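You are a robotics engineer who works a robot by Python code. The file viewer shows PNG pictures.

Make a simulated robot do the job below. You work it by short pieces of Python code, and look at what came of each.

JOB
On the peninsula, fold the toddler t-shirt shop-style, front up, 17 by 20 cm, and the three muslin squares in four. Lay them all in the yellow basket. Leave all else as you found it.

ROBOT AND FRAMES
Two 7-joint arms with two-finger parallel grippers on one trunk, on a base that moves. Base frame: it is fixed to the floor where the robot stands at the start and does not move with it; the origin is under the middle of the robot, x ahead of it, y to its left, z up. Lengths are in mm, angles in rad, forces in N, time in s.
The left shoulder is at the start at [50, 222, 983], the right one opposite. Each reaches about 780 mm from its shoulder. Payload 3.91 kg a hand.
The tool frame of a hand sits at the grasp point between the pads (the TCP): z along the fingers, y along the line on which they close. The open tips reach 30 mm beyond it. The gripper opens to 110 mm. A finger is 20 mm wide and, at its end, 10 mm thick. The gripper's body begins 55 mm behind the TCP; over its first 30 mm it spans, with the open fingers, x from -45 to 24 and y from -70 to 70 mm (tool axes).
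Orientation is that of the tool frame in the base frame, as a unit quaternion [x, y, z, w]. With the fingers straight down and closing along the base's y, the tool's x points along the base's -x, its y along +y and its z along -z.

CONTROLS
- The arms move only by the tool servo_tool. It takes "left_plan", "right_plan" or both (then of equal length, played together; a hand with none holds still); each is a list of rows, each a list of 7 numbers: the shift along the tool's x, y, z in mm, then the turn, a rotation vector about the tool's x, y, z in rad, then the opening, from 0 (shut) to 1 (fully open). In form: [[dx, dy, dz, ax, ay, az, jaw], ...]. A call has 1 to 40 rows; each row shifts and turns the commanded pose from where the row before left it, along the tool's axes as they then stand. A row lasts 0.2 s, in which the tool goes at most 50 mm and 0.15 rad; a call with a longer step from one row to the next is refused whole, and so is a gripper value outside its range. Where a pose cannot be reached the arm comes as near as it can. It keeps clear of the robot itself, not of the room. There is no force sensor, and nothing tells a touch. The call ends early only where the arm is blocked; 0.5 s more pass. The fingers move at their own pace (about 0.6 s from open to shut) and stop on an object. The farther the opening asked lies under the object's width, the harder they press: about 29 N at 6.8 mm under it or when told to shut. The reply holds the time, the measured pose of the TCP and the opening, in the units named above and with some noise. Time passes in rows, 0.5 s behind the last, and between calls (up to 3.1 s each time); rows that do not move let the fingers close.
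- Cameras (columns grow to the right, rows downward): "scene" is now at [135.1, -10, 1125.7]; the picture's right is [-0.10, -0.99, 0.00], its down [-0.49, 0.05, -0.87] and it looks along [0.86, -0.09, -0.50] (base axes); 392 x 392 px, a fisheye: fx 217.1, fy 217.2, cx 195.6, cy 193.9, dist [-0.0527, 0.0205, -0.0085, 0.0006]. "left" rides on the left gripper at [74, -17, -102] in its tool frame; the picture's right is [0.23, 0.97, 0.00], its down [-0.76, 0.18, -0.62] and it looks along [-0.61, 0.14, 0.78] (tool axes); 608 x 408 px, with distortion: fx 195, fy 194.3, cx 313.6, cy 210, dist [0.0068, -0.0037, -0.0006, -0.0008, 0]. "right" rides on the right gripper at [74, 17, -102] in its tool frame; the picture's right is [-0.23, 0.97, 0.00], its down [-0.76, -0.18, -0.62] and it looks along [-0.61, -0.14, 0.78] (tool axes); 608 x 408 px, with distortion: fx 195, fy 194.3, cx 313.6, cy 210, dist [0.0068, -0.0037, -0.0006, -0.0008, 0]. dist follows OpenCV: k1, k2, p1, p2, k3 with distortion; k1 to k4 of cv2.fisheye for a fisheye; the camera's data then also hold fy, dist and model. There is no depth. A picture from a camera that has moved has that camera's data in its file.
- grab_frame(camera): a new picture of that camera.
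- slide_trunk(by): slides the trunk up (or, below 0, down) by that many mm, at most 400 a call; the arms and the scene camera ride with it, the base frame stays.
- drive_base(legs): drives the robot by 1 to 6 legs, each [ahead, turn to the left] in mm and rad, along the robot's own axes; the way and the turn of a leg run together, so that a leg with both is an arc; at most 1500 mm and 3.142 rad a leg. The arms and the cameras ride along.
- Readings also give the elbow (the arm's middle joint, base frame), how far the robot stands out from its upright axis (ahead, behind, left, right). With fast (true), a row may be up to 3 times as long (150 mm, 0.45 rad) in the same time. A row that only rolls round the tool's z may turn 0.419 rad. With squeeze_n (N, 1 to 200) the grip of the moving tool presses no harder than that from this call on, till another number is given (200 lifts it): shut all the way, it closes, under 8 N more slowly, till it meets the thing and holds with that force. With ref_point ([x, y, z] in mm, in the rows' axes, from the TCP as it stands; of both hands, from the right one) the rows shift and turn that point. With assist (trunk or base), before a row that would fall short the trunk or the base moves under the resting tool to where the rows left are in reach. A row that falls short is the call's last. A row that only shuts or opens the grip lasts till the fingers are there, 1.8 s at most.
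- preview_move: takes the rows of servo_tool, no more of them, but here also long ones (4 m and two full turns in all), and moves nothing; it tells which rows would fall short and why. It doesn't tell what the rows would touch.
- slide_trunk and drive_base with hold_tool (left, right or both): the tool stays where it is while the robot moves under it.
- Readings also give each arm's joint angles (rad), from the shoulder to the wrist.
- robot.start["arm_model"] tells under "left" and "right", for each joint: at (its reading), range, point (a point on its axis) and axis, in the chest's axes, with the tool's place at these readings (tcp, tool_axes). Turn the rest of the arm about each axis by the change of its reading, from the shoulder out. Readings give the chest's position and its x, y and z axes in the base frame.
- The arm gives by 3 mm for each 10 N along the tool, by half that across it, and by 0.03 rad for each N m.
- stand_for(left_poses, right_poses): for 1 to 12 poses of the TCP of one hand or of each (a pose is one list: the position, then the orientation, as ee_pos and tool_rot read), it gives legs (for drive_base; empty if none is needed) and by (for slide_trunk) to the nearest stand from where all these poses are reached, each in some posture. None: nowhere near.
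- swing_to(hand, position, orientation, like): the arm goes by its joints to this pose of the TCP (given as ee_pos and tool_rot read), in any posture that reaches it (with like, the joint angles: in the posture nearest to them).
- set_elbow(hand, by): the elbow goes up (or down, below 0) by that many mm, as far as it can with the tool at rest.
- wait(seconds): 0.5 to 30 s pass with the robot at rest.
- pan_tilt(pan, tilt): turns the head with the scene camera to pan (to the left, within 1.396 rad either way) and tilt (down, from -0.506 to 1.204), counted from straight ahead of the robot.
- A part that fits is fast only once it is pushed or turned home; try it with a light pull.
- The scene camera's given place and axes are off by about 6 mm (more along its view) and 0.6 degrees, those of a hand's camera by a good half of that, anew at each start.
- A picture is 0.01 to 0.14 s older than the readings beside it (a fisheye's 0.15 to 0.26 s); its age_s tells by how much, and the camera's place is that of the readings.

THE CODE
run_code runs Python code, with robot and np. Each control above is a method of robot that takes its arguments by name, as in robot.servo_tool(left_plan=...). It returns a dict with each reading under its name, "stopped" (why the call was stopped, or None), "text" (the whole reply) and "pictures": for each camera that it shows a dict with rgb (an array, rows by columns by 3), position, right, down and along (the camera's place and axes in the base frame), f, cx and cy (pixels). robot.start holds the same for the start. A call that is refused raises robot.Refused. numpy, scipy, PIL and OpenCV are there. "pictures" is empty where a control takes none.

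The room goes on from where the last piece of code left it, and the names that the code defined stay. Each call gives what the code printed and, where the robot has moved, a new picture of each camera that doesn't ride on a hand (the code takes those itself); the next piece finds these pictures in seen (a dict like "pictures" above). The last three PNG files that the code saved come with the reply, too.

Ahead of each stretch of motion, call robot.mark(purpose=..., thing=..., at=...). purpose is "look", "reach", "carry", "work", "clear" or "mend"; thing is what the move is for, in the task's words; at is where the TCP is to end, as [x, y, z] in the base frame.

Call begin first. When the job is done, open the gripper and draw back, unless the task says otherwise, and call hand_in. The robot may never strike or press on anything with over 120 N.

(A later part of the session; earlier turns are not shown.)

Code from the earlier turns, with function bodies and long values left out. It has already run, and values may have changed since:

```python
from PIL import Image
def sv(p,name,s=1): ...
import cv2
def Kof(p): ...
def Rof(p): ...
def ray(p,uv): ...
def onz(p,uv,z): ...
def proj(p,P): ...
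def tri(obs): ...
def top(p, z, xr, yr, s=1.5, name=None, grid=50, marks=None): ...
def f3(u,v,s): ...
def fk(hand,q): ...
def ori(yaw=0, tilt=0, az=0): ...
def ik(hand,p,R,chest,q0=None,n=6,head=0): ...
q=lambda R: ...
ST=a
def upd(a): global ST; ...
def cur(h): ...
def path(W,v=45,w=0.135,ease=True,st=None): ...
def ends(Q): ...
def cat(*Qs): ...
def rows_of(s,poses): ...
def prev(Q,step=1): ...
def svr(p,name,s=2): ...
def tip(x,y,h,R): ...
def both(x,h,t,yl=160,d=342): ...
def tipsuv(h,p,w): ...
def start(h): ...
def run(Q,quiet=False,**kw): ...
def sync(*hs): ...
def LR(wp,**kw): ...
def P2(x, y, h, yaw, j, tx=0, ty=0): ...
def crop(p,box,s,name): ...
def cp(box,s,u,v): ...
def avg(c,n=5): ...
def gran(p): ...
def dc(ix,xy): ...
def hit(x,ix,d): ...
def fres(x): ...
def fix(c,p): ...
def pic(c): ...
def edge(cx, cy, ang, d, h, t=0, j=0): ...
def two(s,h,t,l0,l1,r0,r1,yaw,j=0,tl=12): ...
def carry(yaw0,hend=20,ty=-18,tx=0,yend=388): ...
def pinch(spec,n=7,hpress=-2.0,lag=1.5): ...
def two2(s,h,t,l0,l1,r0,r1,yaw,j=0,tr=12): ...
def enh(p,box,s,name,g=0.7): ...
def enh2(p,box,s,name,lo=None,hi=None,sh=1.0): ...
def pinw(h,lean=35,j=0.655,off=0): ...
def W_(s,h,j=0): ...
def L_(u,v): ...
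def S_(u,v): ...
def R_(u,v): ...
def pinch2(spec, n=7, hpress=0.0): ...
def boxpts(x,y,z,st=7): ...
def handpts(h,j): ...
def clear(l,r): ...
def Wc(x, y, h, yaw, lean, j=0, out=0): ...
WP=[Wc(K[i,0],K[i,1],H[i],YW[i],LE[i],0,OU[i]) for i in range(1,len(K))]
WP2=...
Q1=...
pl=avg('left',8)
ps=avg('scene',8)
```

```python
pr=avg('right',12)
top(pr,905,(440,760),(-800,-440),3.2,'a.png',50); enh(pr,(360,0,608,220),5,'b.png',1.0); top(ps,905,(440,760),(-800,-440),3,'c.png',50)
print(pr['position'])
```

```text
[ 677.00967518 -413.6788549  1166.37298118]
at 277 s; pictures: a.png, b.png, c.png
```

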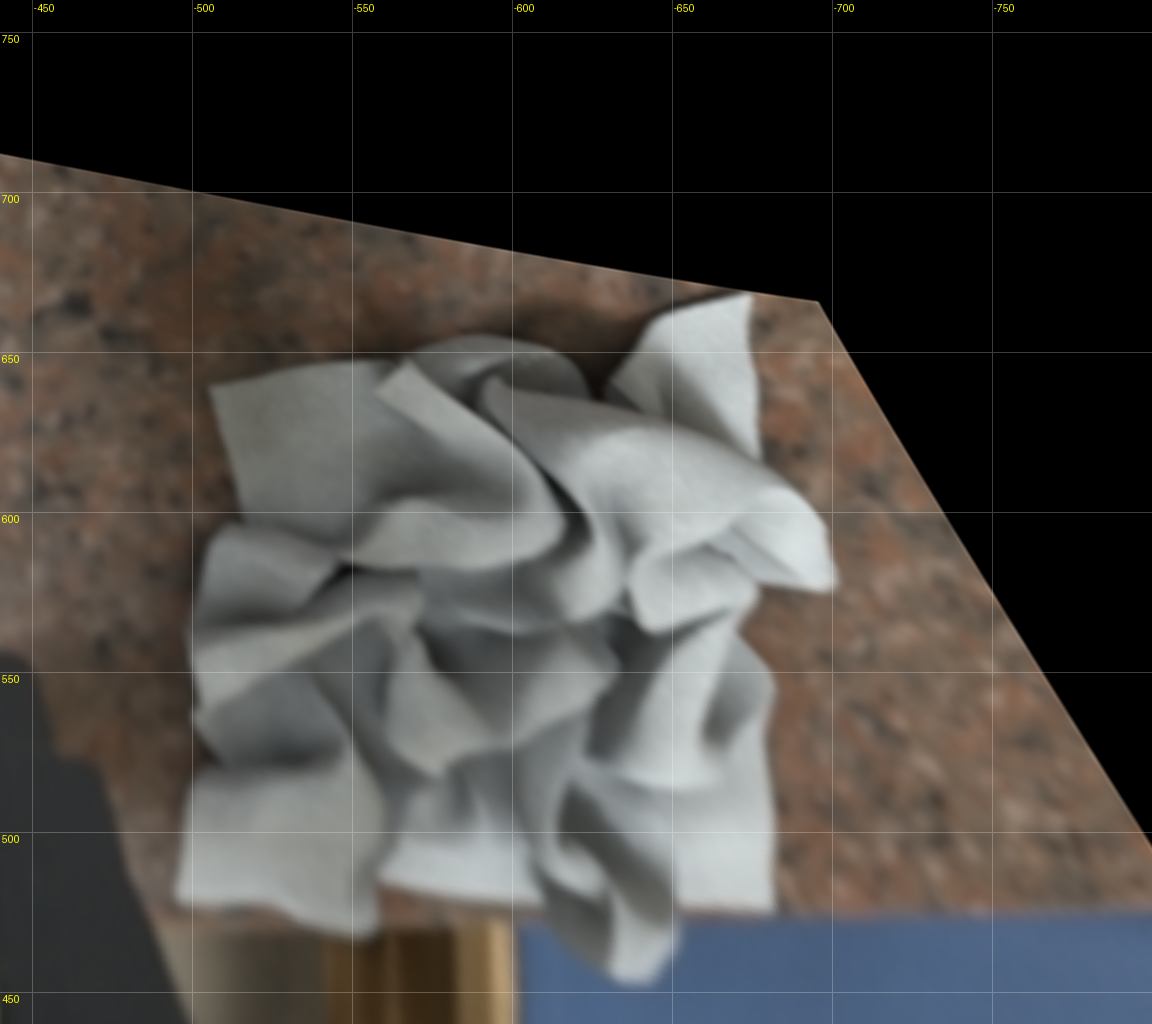

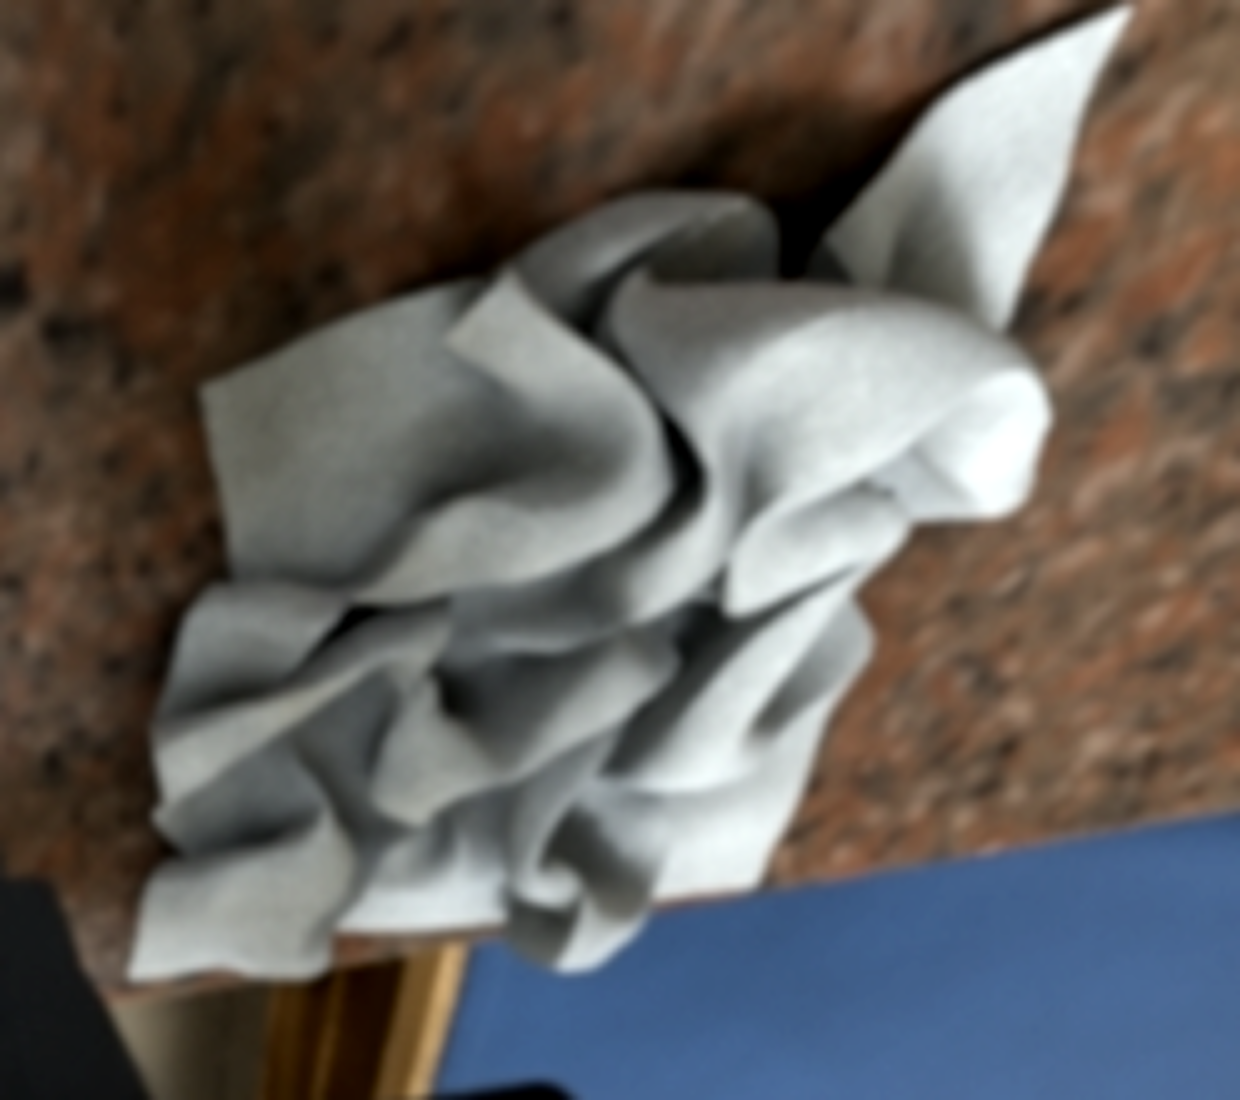

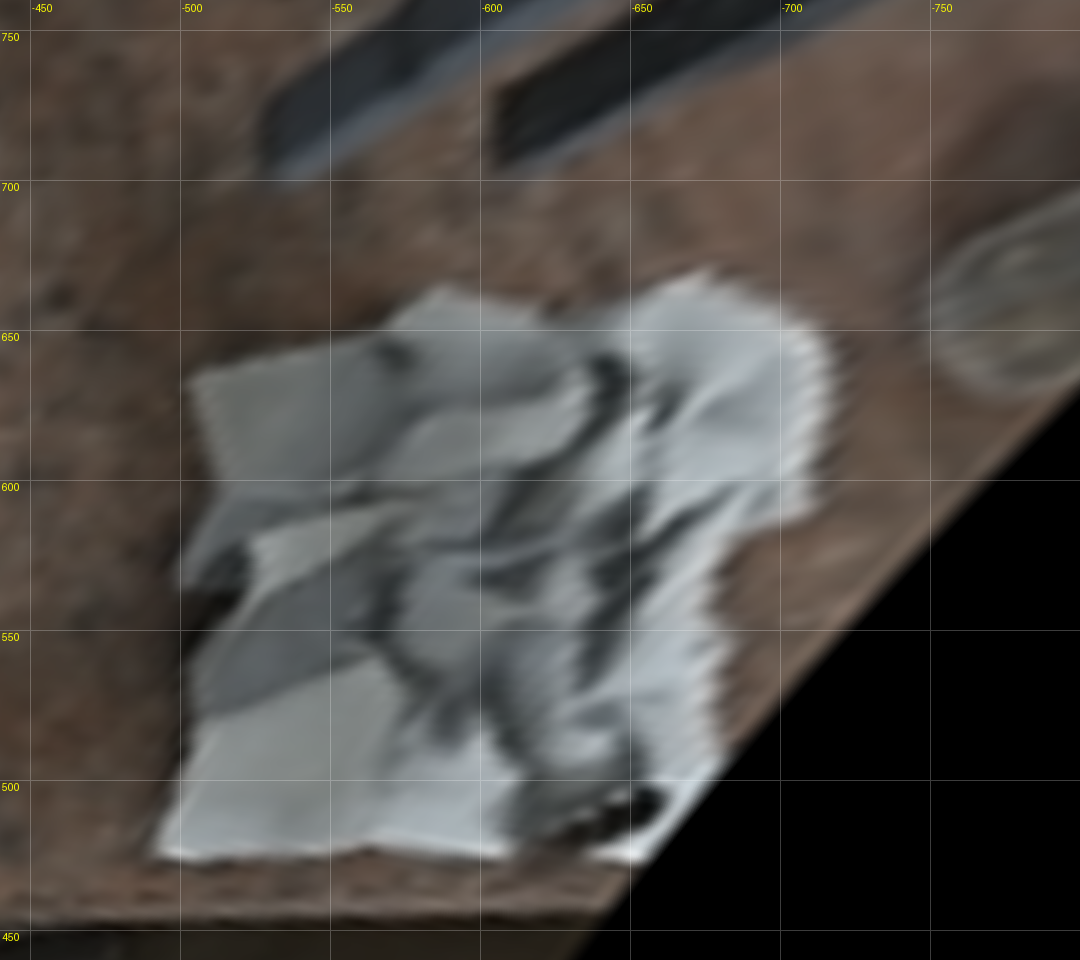

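```python
Rw=P2(0,0,0,-171,0,0,-0.6)[1]
QA=path({'right':[P2(618,-480,85,-174,0.39),P2(627,-517,40,-171,0.38),P2(627.7,-519.3,14,-171,0.38,0,-0.6),P2(627.7,-519.3,-2,-171,0.38,0,-0.6)],
         'left':[P2(735,345,130,150,0.3),P2(690,315,140,132,0.34),P2(665,298,142,122,0.36),P2(650,288,142,116,0.38)]},v=[45,36,20,9])
QB=pinch({'right':(627.7,-519.3,630,-533.2,Rw,0.38)},n=7,hpress=-2,lag=0.5)
QB['left']=path({'left':[P2(590,240,135,92,0.38)]},v=10,ease=False,st={'left':QA['left'][-1]})['left']
n=len(QB['right']); QB['left']=(QB['left']+[QB['left'][-1]]*n)[:n]
QC=path({'right':[P2(631,-528,16,-171,0),P2(633,-500,34,-171,0)],'left':[QB['left'][-1]]*2},v=[12,24],st=ends(QB))
Q=cat(QA,QB,QC); print(len(QA['left']),len(Q['left']),prev(Q)['text'][:300])
robot.mark(purpose='reach',thing='white muslin square',at=QB['right'][-1][0].round().tolist())
run(Q)
pr=avg('right',5); sv(pr,'a.png',2)
```

```text
preview 23 rows, step 1 : every row is in reach
10 23 every row is in reach
right at [ 633.6 -499.9  962.8] err [ 0.6  0.1 -1.2] rot err 0.007 w 2.2 q [1.522, 1.436, -1.778, 1.56, -1.58, 1.307, -0.031]
left at [ 589.4  241.1 1064.7] err [-0.6  1.1 -0.3] rot err 0.006 w 40.3 q [2.089, 1.093, -2.079, 2.222, -1.407, 1.403, -0.478]
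clock 282.3 rows 23 chest [245.6, 1.2, 1233.3]
at 282 s; pictures: scene, a.png
```

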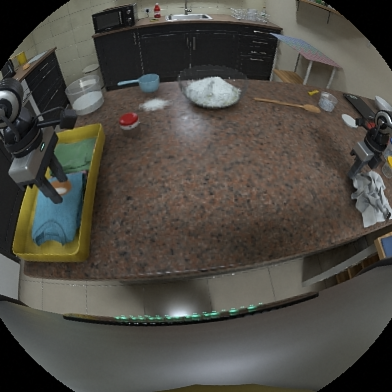

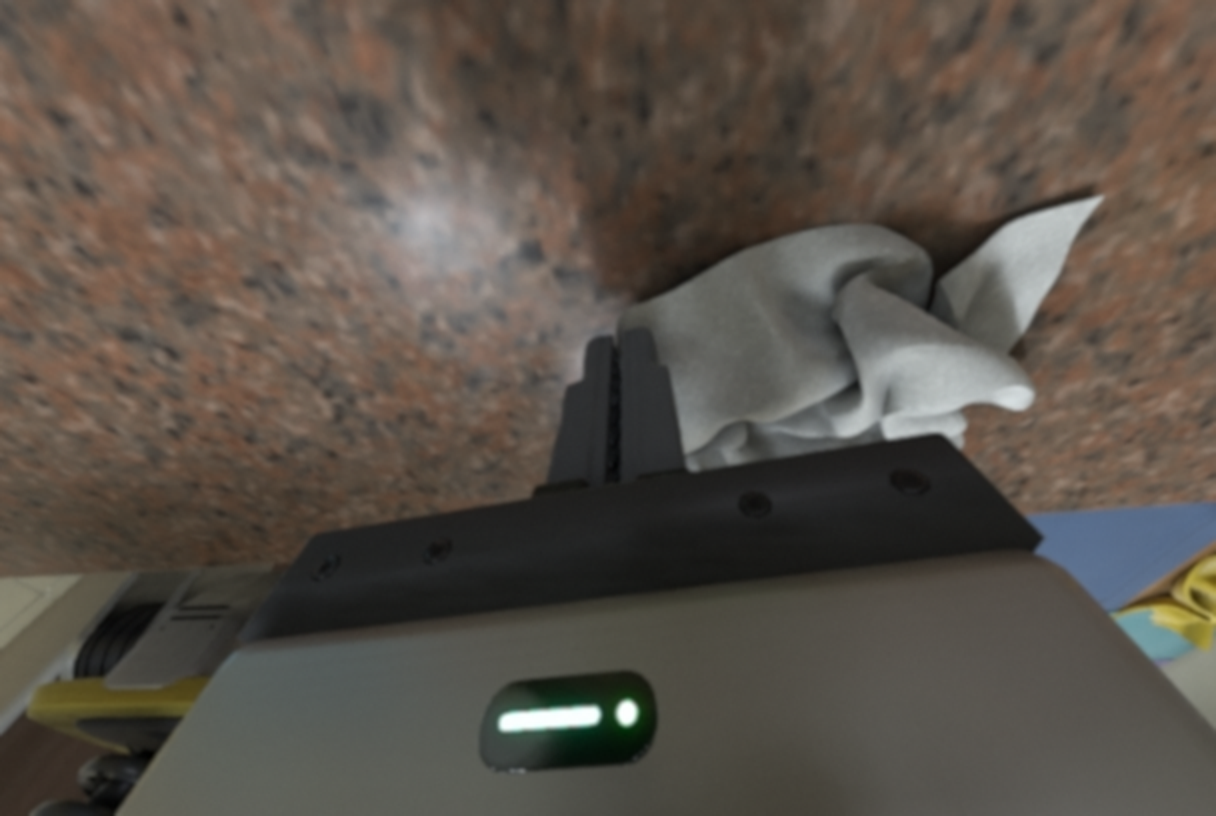

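```python
Q1=path({'right':[P2(650,-380,35,-168,0),P2(655,-250,35,-162,0),P2(672,-130,35,-162,0),P2(720,-20,35,-166,0,3,3),P2(768,48,32,-170,0,8,6)]},v=46)
robot.mark(purpose='work',thing='white muslin square',at=Q1['right'][-1][0].round().tolist())
print(len(Q1['right']),prev(Q1)['text'][:200])
run(Q1)
ps=avg('scene',8); pl=avg('left',6); pr=avg('right',6)
top(ps,905,(430,900),(-420,200),2,'a.png',50); sv(pl,'b.png',2); sv(pr,'c.png',2)
```

```text
preview 14 rows, step 1 : every row is in reach
14 every row is in reach
right at [764.   46.  960.6] err [ 0.2  1.1 -0.9] rot err 0.006 w 2.2 q [1.445, 0.052, -1.676, 1.143, -1.721, 1.267, 0.948]
clock 285.6 rows 14 chest [245.6, 1.2, 1232.1]
at 286 s; pictures: scene, a.png, b.png, c.png
```

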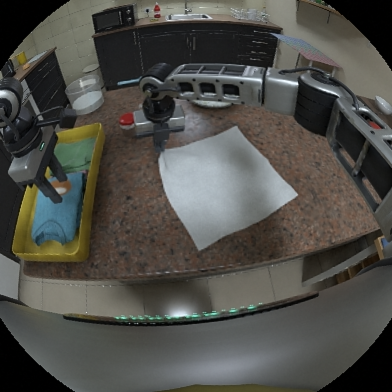

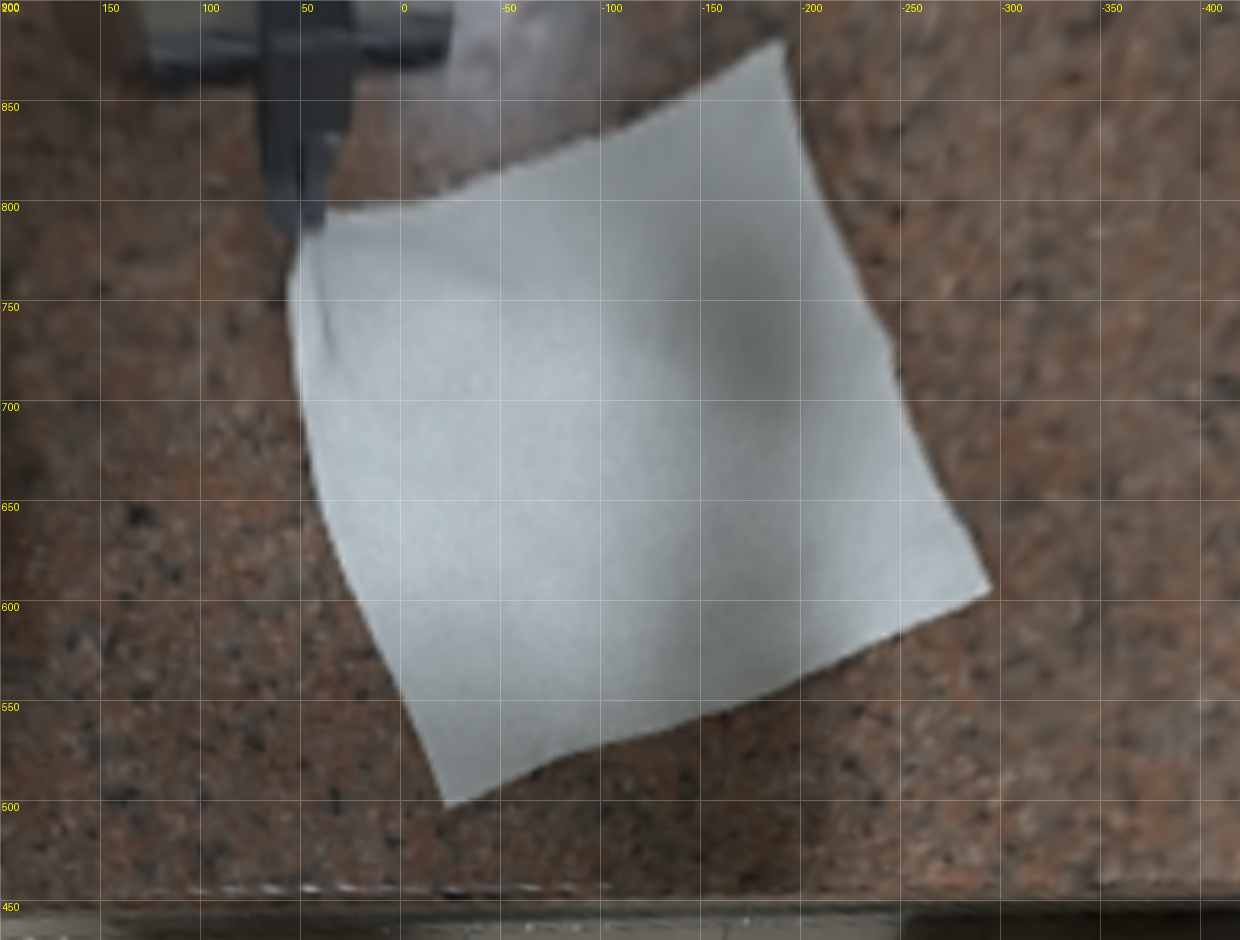

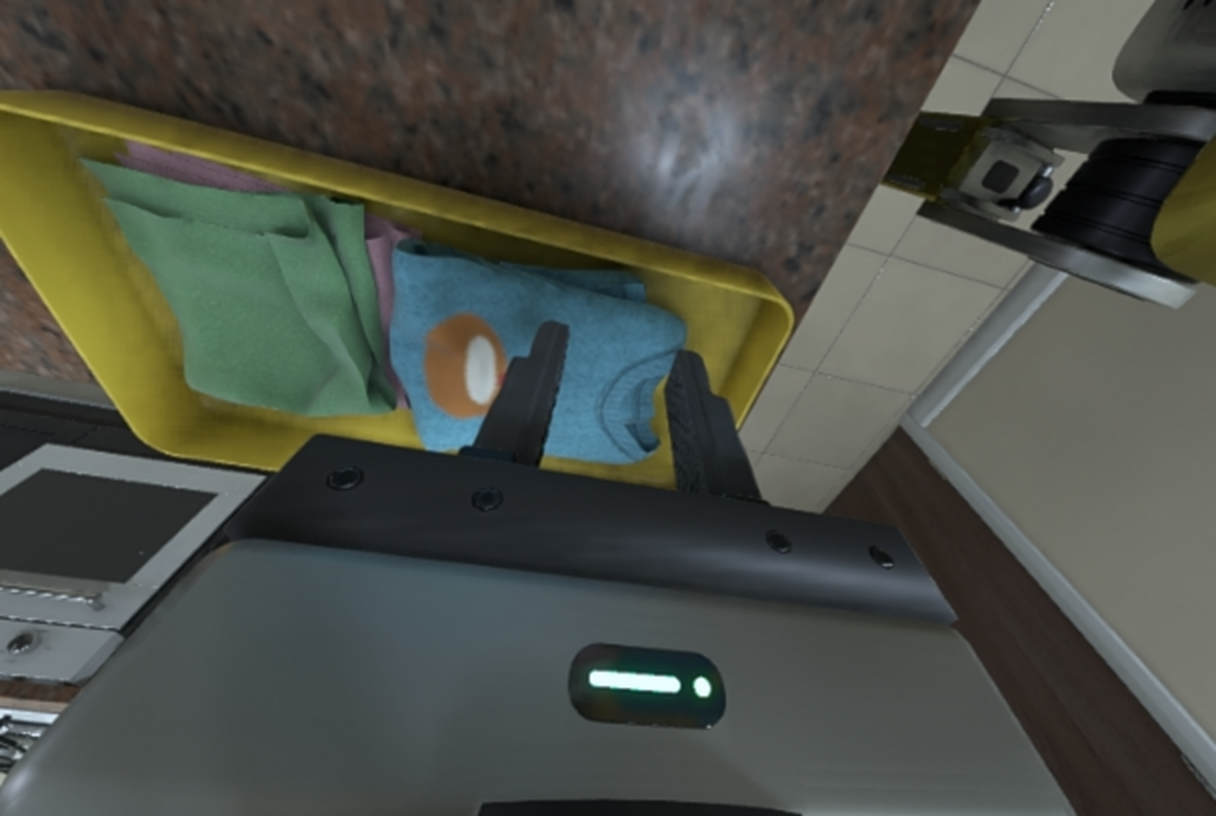

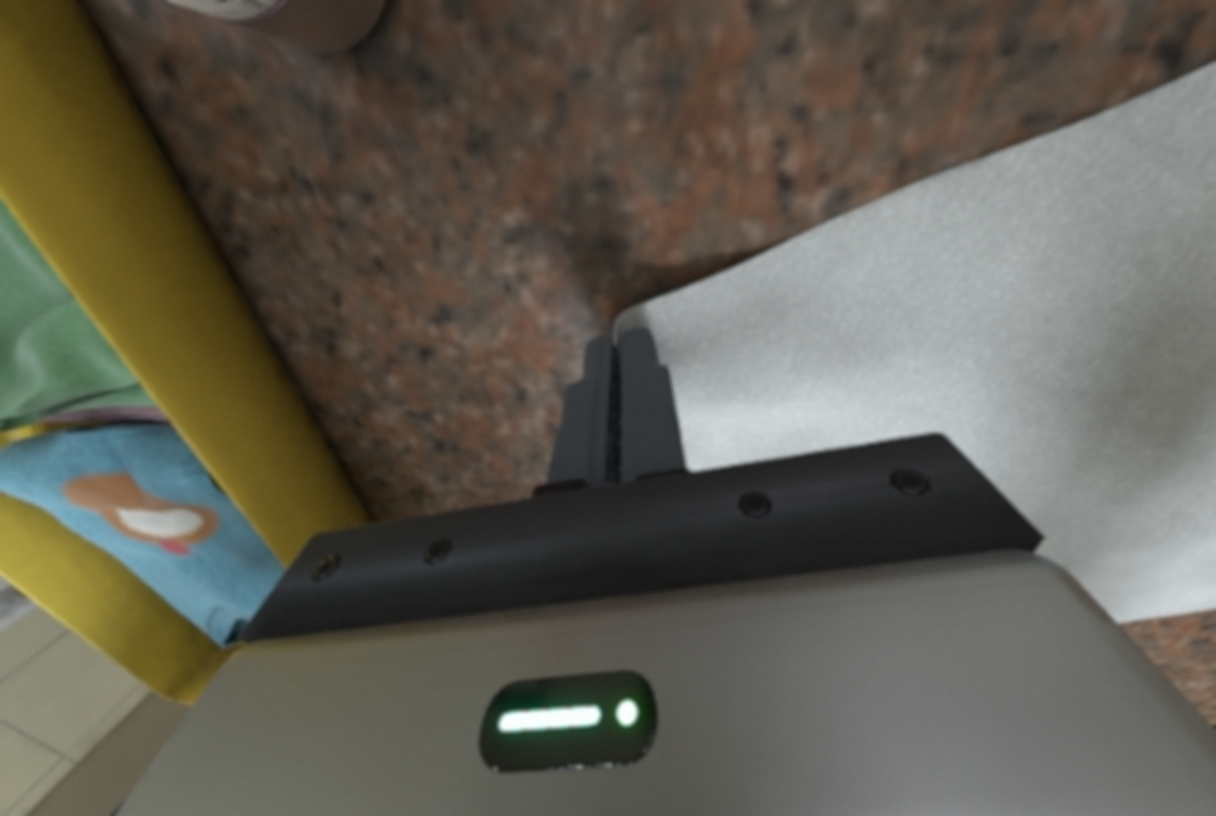

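```python
Q1=path({'left':[P2(555,120,110,60,0.38),P2(522,0,66,31,0.38),P2(514.3,-27.8,36,24,0.38)]},v=[46,44,26],w=0.145)
robot.mark(purpose='reach',thing='white muslin square',at=P2(514.3,-27.8,-2,24,0.38)[0].round().tolist())
print(len(Q1['left']),prev(Q1)['text'][:200])
run(Q1)
pl=avg('left',8); top(pl,902,(460,620),(-120,60),5,'a.png',20)
def pair(ya,ang,h,tl=0,tr=0,j=0,d=270,xa=505,txr=0):
    u=np.array([np.cos(np.radians(ang)),np.sin(np.radians(ang))]); a=np.array([xa,ya]); b=a+d*u
    return P2(*a,h,ang,j,0,tl),P2(*b,h,ang-180,j,txr,tr)
for ya in (80,95):
    W=[pair(ya,4,32,-4,6,txr=8),pair(ya-60,4,95,0,4,txr=6,xa=509),pair(ya-130,4,105,4,4,txr=4,xa=514),pair(ya-200,4,58,8,10,xa=519),pair(ya-242,4,18,10,16,xa=522)]
    print(ya,prev(LR(W,v=45))['text'][:300])
```

```text
preview 10 rows, step 1 : every row is in reach
10 every row is in reach
left at [512.4 -26.9 966. ] err [-1.9  0.9  0. ] rot err 0.006 w 40.3 q [1.726, 0.068, -1.969, 2.039, -1.599, 1.157, -0.778]
clock 288.1 rows 10 chest [245.6, 1.1, 1234.0]
preview 12 rows, step 1 : every row is in reach
80 every row is in reach
preview 14 rows, step 1 : every row is in reach
95 every row is in reach
at 288 s; pictures: scene, a.png
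```

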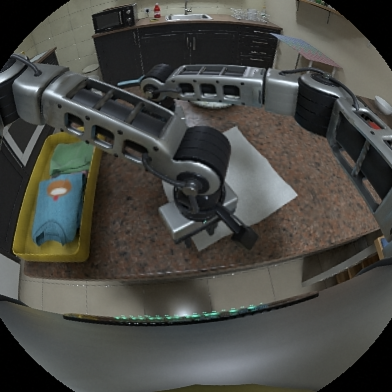

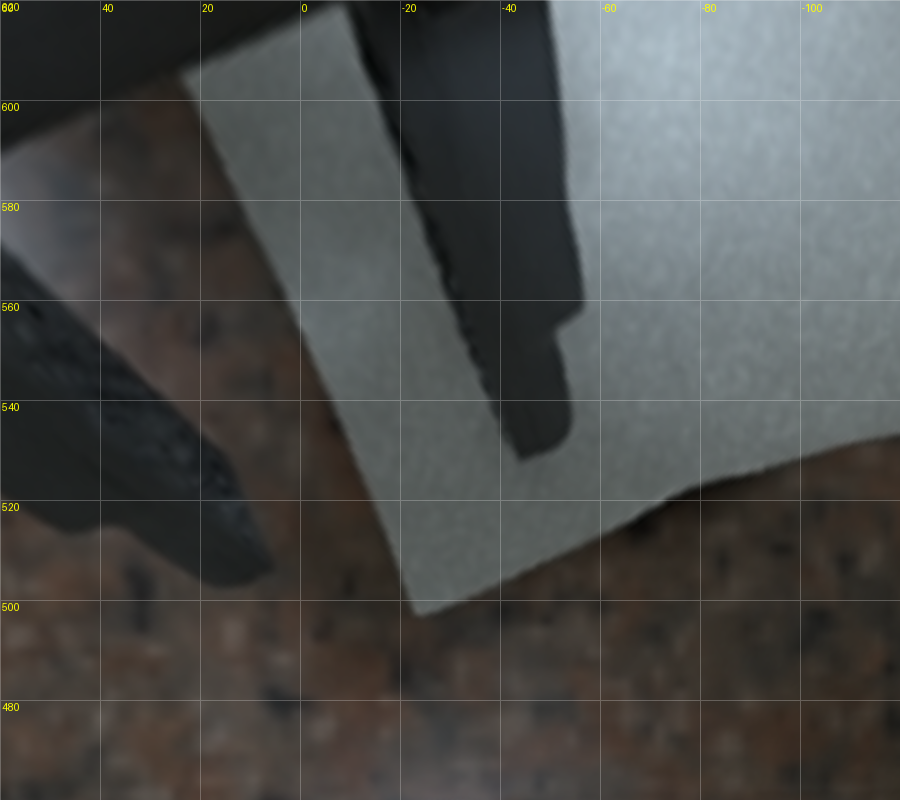

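```python
Ra=ori(23)
QA=path({'left':[P2(516,-29,14,23,0.38),P2(516,-29,-2,23,0.38)]},v=[20,9],ease=False)
QB=pinch({'left':(516,-29,521.5,-42,Ra,0.38)},n=7,hpress=-2,lag=0.5)
QC=path({'left':[P2(519,-36,18,22,0)]},v=11,ease=False,st=ends(QB))
run(cat(QA,QB,QC))
if ST['left_width']>1:
    robot.mark(purpose='work',thing='white muslin square',at=pair(88,4,32,-4,6,txr=8)[0][0].round().tolist())
    Q1=LR([(P2(510,10,30,15,0,0,-2),P2(770,66,32,-172,0,8,6)),pair(88,4,30,-4,6,txr=8,d=268)],v=26)
    print(len(Q1['left']),prev(Q1)['text'][:100]); run(Q1)
ps=avg('scene',8); pl=avg('left',6); pr=avg('right',6)
top(ps,903,(430,900),(-300,200),2,'a.png',50); top(pl,903,(430,900),(-300,200),2,'b.png',50); top(pr,903,(430,900),(-300,200),2,'c.png',50)
```

```text
left at [517.2 -34.9 948.3] err [-1.8  1.1  0.3] rot err 0.005 w 2.2 q [1.707, 0.033, -2.0, 1.988, -1.611, 1.129, -0.824]
clock 296.0 rows 14 chest [245.6, 1.1, 1230.3]
preview 6 rows, step 1 : every row is in reach
6 every row is in reach
left at [503.3  91.1 960.3] err [-1.7  1.   0.4] rot err 0.01 w 2.2 q [1.817, 0.508, -2.171, 2.384, -1.792, 1.018, -1.206]
right at [768.9 103.4 958.5] err [ 0.7 -0.2 -1. ] rot err 0.003 w 2.2 q [1.422, -0.168, -1.662, 0.866, -1.712, 1.267, 1.0]
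clock 297.7 rows 6 chest [245.6, 1.0, 1232.7]
at 298 s; pictures: scene, a.png, b.png, c.png
```

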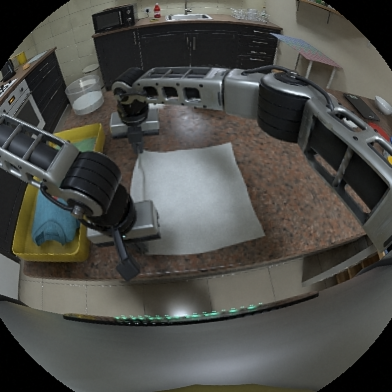

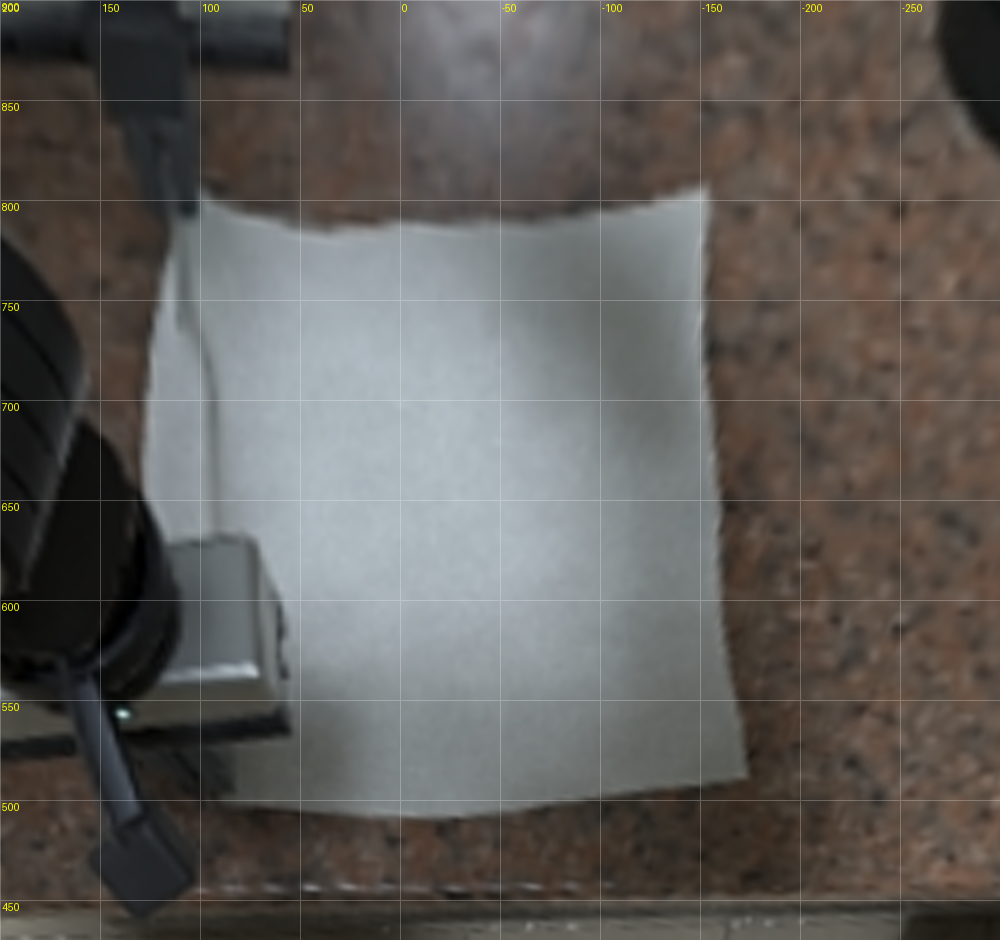

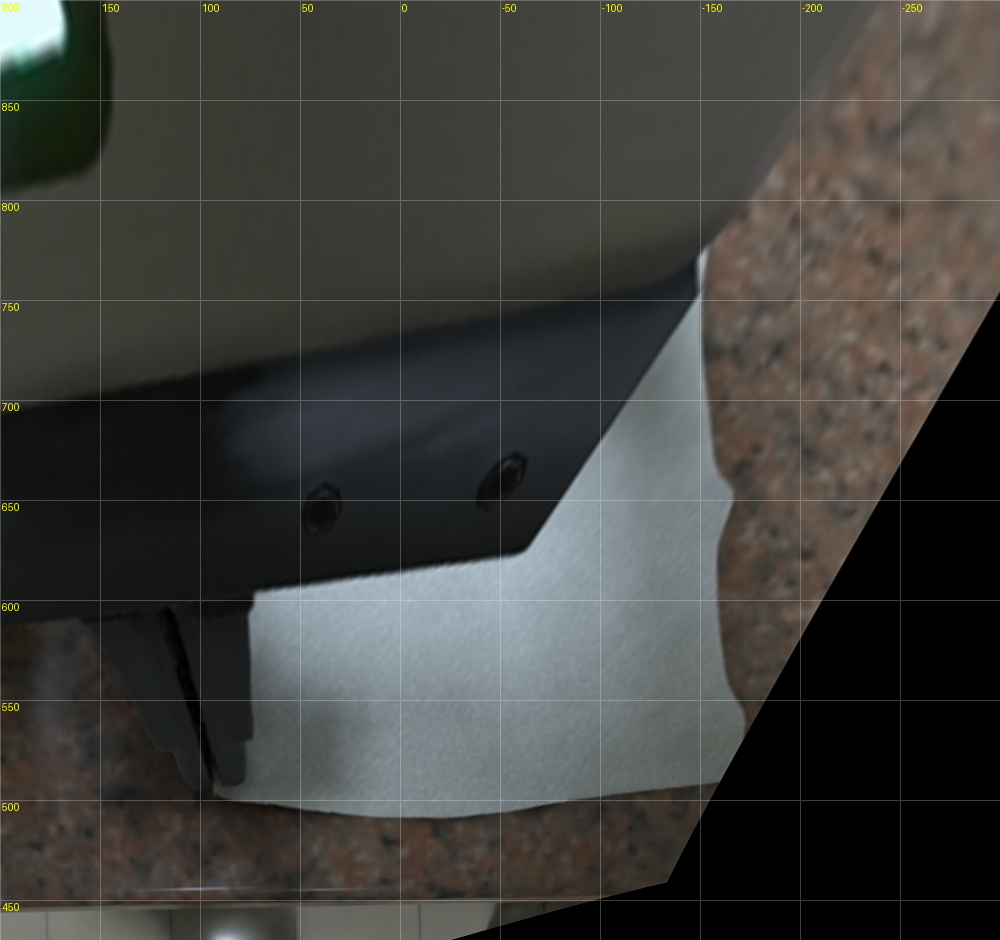

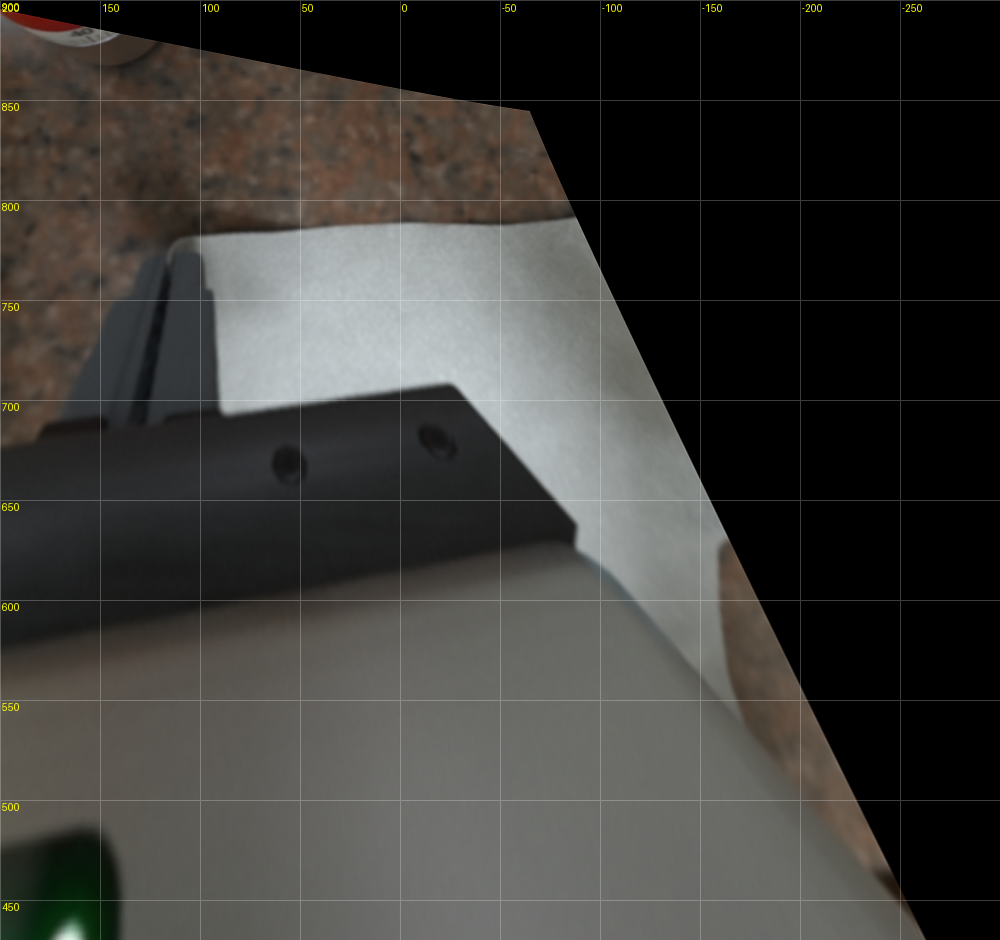

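```python
def f1(s,h,tl,tr,txr,j=0):
    l=np.array([505,88])+s*(np.array([524.5,-144])-[505,88]); r=np.array([772.3,106.7])+s*(np.array([790,-124])-[772.3,106.7])
    return P2(*l,h,4,j,0,tl),P2(*r,h,-176,j,txr,tr)
Q1=LR([f1(.14,66,-2,5,7),f1(.42,98,0,4,5),f1(.66,86,5,8,3),f1(.88,48,10,14,1),f1(1,19,12,18,0)],v=[36,38,38,32,20])
robot.mark(purpose='work',thing='white muslin square',at=Q1['left'][-1][0].round().tolist())
print(len(Q1['left']),prev(Q1)['text'][:200]); run(Q1)
ps=avg('scene',8); pl=avg('left',6); pr=avg('right',6)
top(ps,903,(430,900),(-300,200),2,'a.png',50); top(pl,905,(460,640),(-230,20),4,'b.png',20); top(pr,905,(700,860),(-230,20),4,'c.png',20)
```

```text
preview 11 rows, step 1 : every row is in reach
11 every row is in reach
left at [ 522.5 -148.9  948.6] err [-2.   1.3  0.3] rot err 0.002 w 2.2 q [1.515, -0.41, -1.871, 1.361, -1.518, 1.491, -1.304]
right at [ 791.3 -133.8  946. ] err [ 1.3 -0.5 -1.5] rot err 0.001 w 2.2 q [1.333, 0.522, -1.532, 1.182, -1.471, 1.232, 0.532]
clock 300.4 rows 11 chest [245.7, 1.1, 1235.5]
at 301 s; pictures: scene, a.png, b.png, c.png
```

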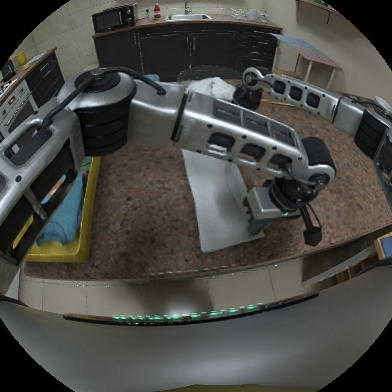

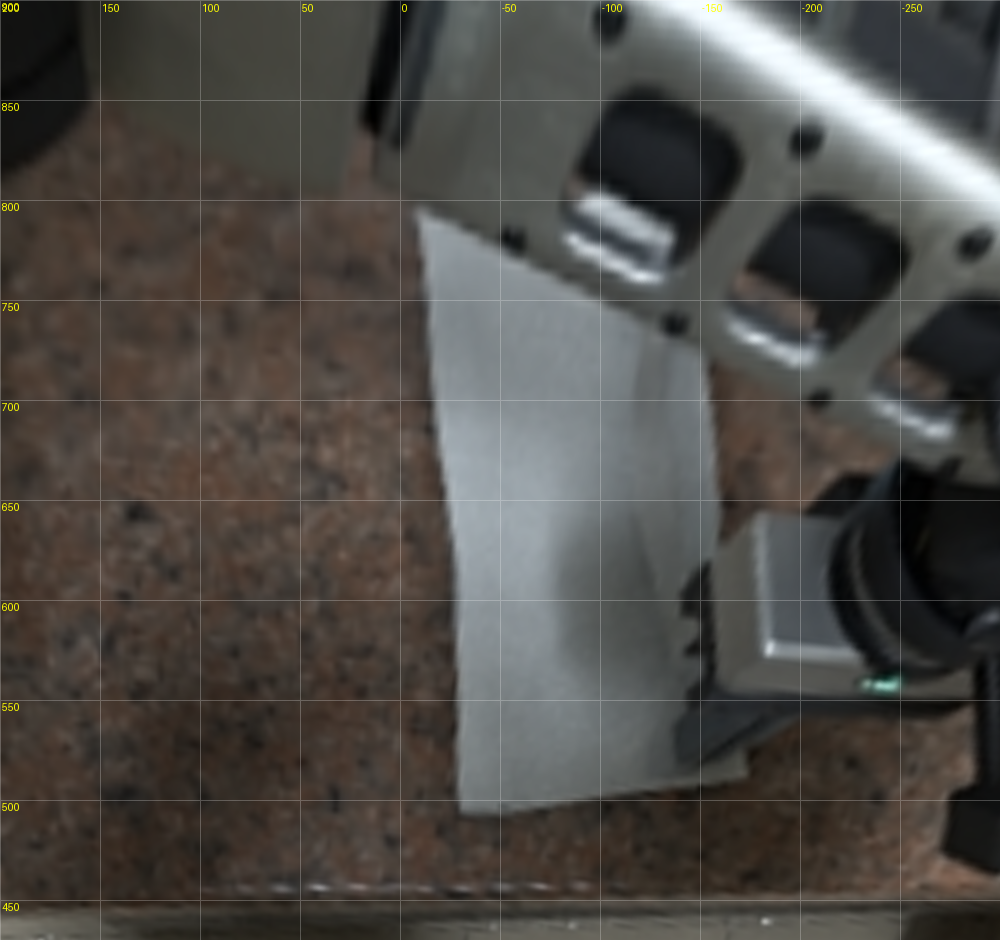

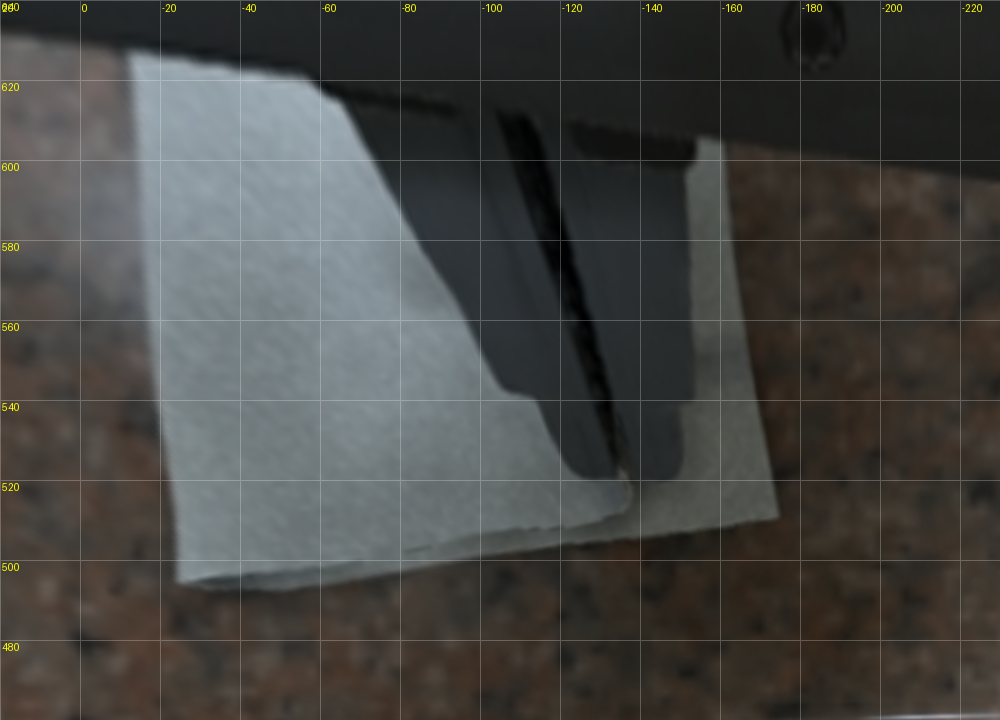

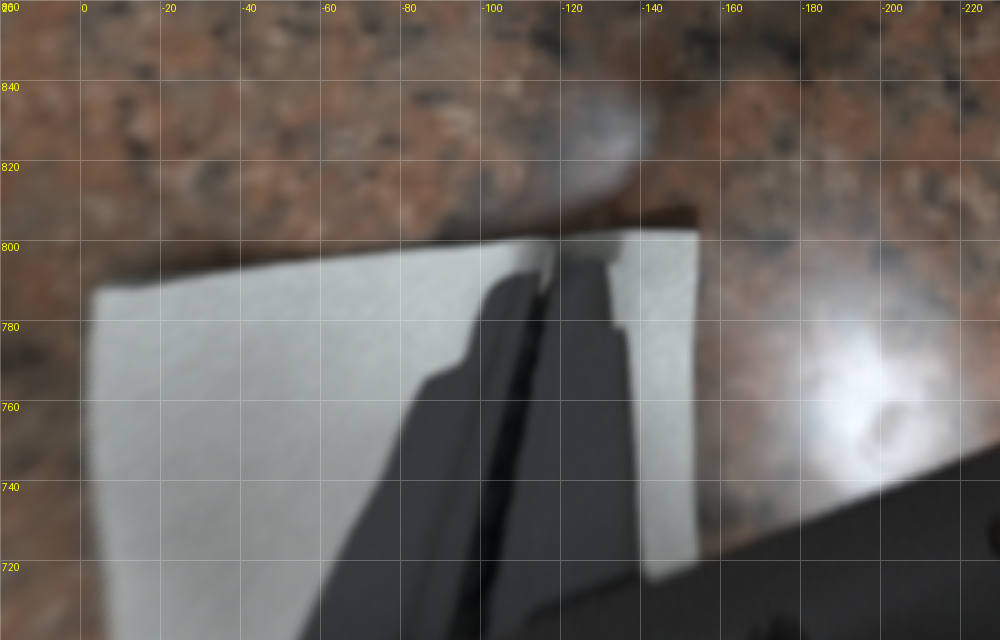

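```python
Q1=LR([(P2(525.5,-158,18,4,0.28,0,9),P2(791,-138,18,-176,0.28,0,14)),(P2(527,-185,17,4,0.28,0,1),P2(793,-166,17,-176,0.28,0,6)),
       (P2(535,-180,45,8,0.3,0,-3),P2(793,-170,45,-172,0.3,0,2)),(P2(600,-70,95,38,0.36,0,-2),P2(792,-175,75,-142,0.36,0,0))],v=[7,14,24,45],w=0.145)
robot.mark(purpose='clear',thing='white muslin square',at=Q1['left'][-1][0].round().tolist())
print(len(Q1['left']),prev(Q1)['text'][:200]); run(Q1)
ps=avg('scene',8); pl=avg('left',6); pr=avg('right',6)
top(ps,903,(430,900),(-300,200),2,'a.png',50); top(pl,904,(460,720),(-230,40),4,'b.png',20); top(pr,904,(620,860),(-230,40),4,'c.png',20)
```

```text
preview 10 rows, step 1 : every row is in reach
10 every row is in reach
left at [ 598.4  -67.8 1025.3] err [-1.6  1.2  0.3] rot err 0.005 w 39.2 q [1.646, 0.073, -1.71, 1.702, -1.511, 1.391, -0.859]
right at [ 793.4 -175.1 1003.3] err [ 1.4 -0.1 -1.7] rot err 0.005 w 39.6 q [1.517, 0.506, -1.623, 1.223, -1.585, 1.48, 0.051]
clock 303.3 rows 10 chest [245.6, 1.2, 1235.5]
at 303 s; pictures: scene, a.png, b.png, c.png
```

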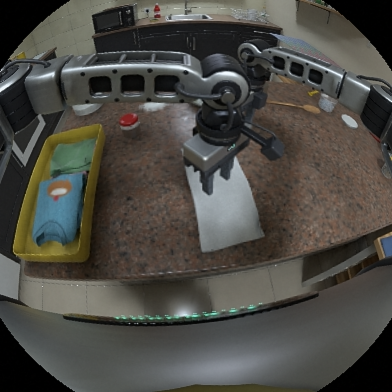

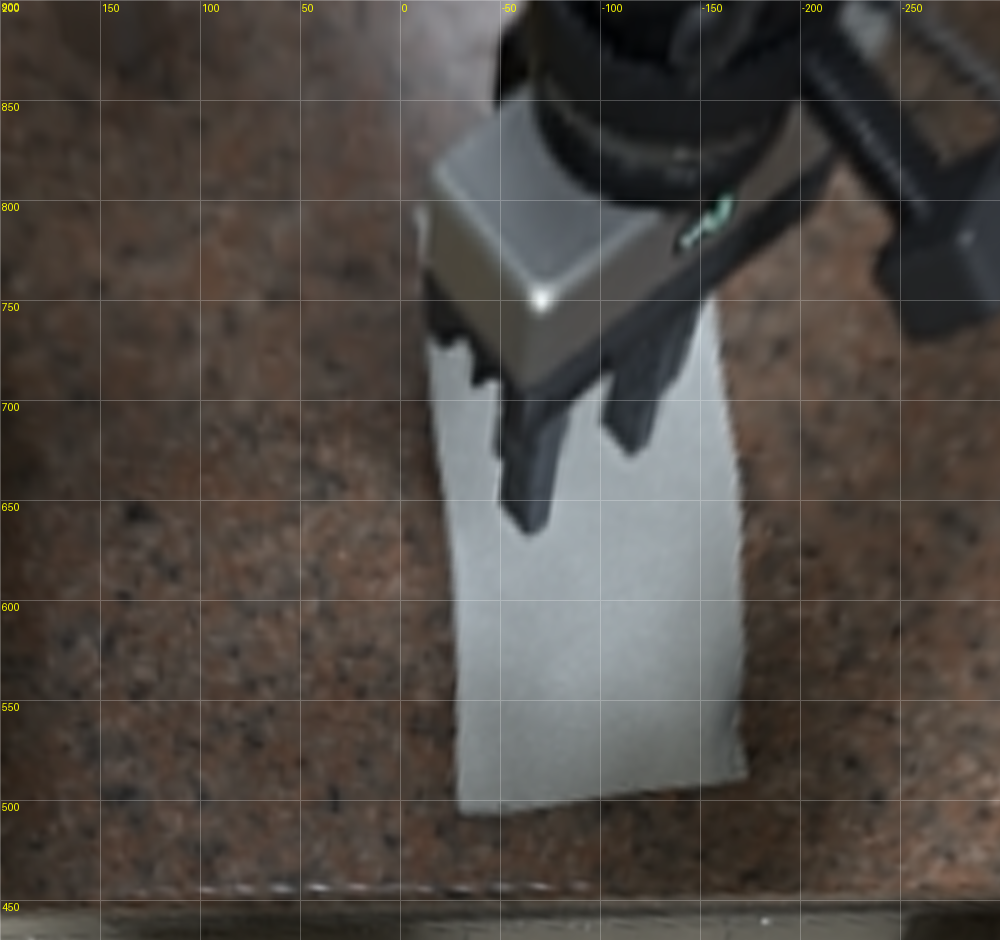

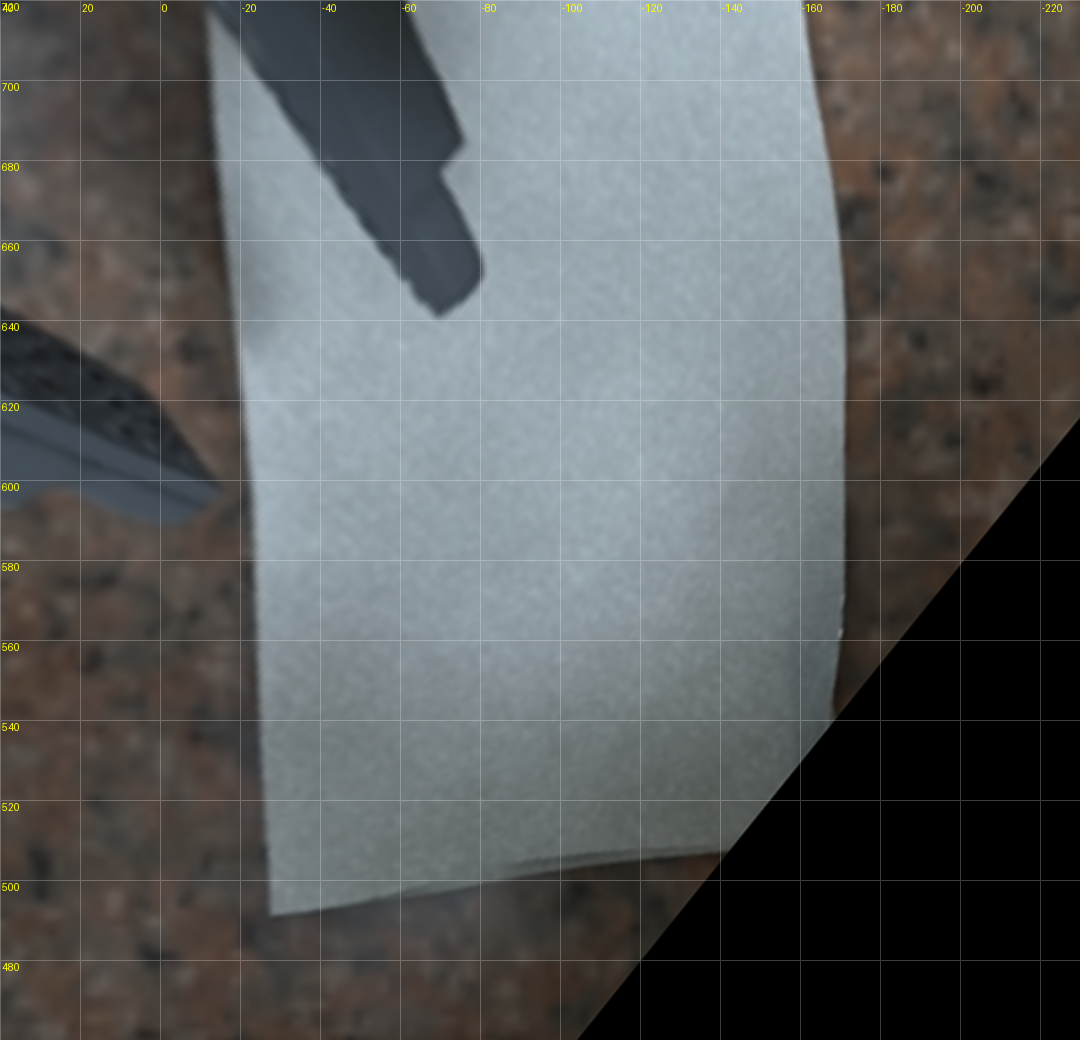

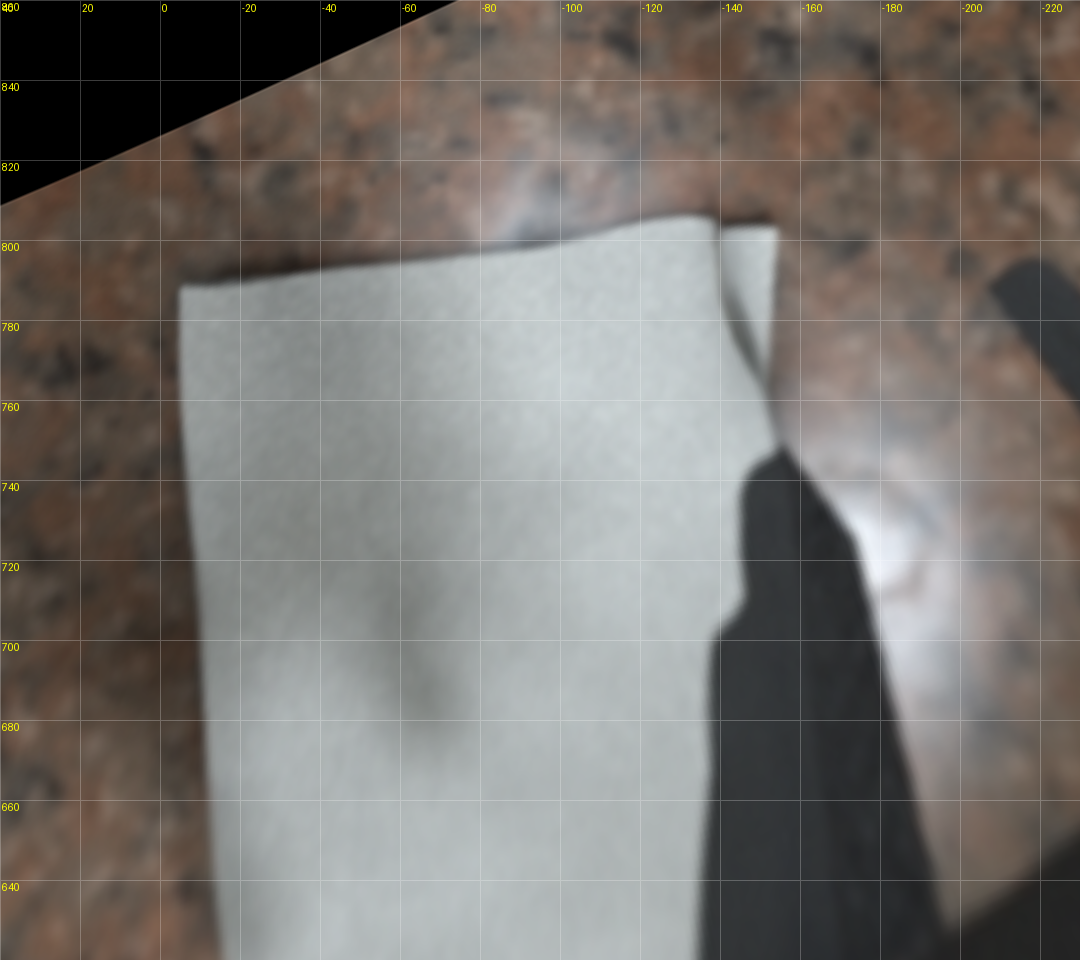

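```python
pr=avg('right',16); print(pr['position'],pl['position'])
uv=proj(pr,np.array([[790,-140,905.]]))[0]; print(uv); u,v=int(uv[0]),int(uv[1])
def gz(p,box,s,name,sh=1.0,pc=(20,99.8)):
    G=np.asarray(p['rgb']).astype(np.float32)[box[1]:box[3],box[0]:box[2]].mean(2); G=G+sh*(G-cv2.GaussianBlur(G,(0,0),1.5))
    a,b=np.percentile(G,pc); Image.fromarray(np.clip(cv2.resize((G-a)/(b-a)*255,None,fx=s,fy=s,interpolation=cv2.INTER_LANCZOS4),0,255).astype(np.uint8)).save(name)
gz(pr,(u-50,v-40,u+50,v+50),10,'a.png',pc=(30,99.8))
sv(pl,'b.png',2); ps=avg('scene',14); gz(ps,(225,195,280,255),16,'c.png')
```

```text
[ 859.91970989 -144.72529644 1105.27644496] [ 546.9065898  -120.6298163  1133.58972216]
[279.27060246 132.49345842]
at 303 s; pictures: a.png, b.png, c.png
```

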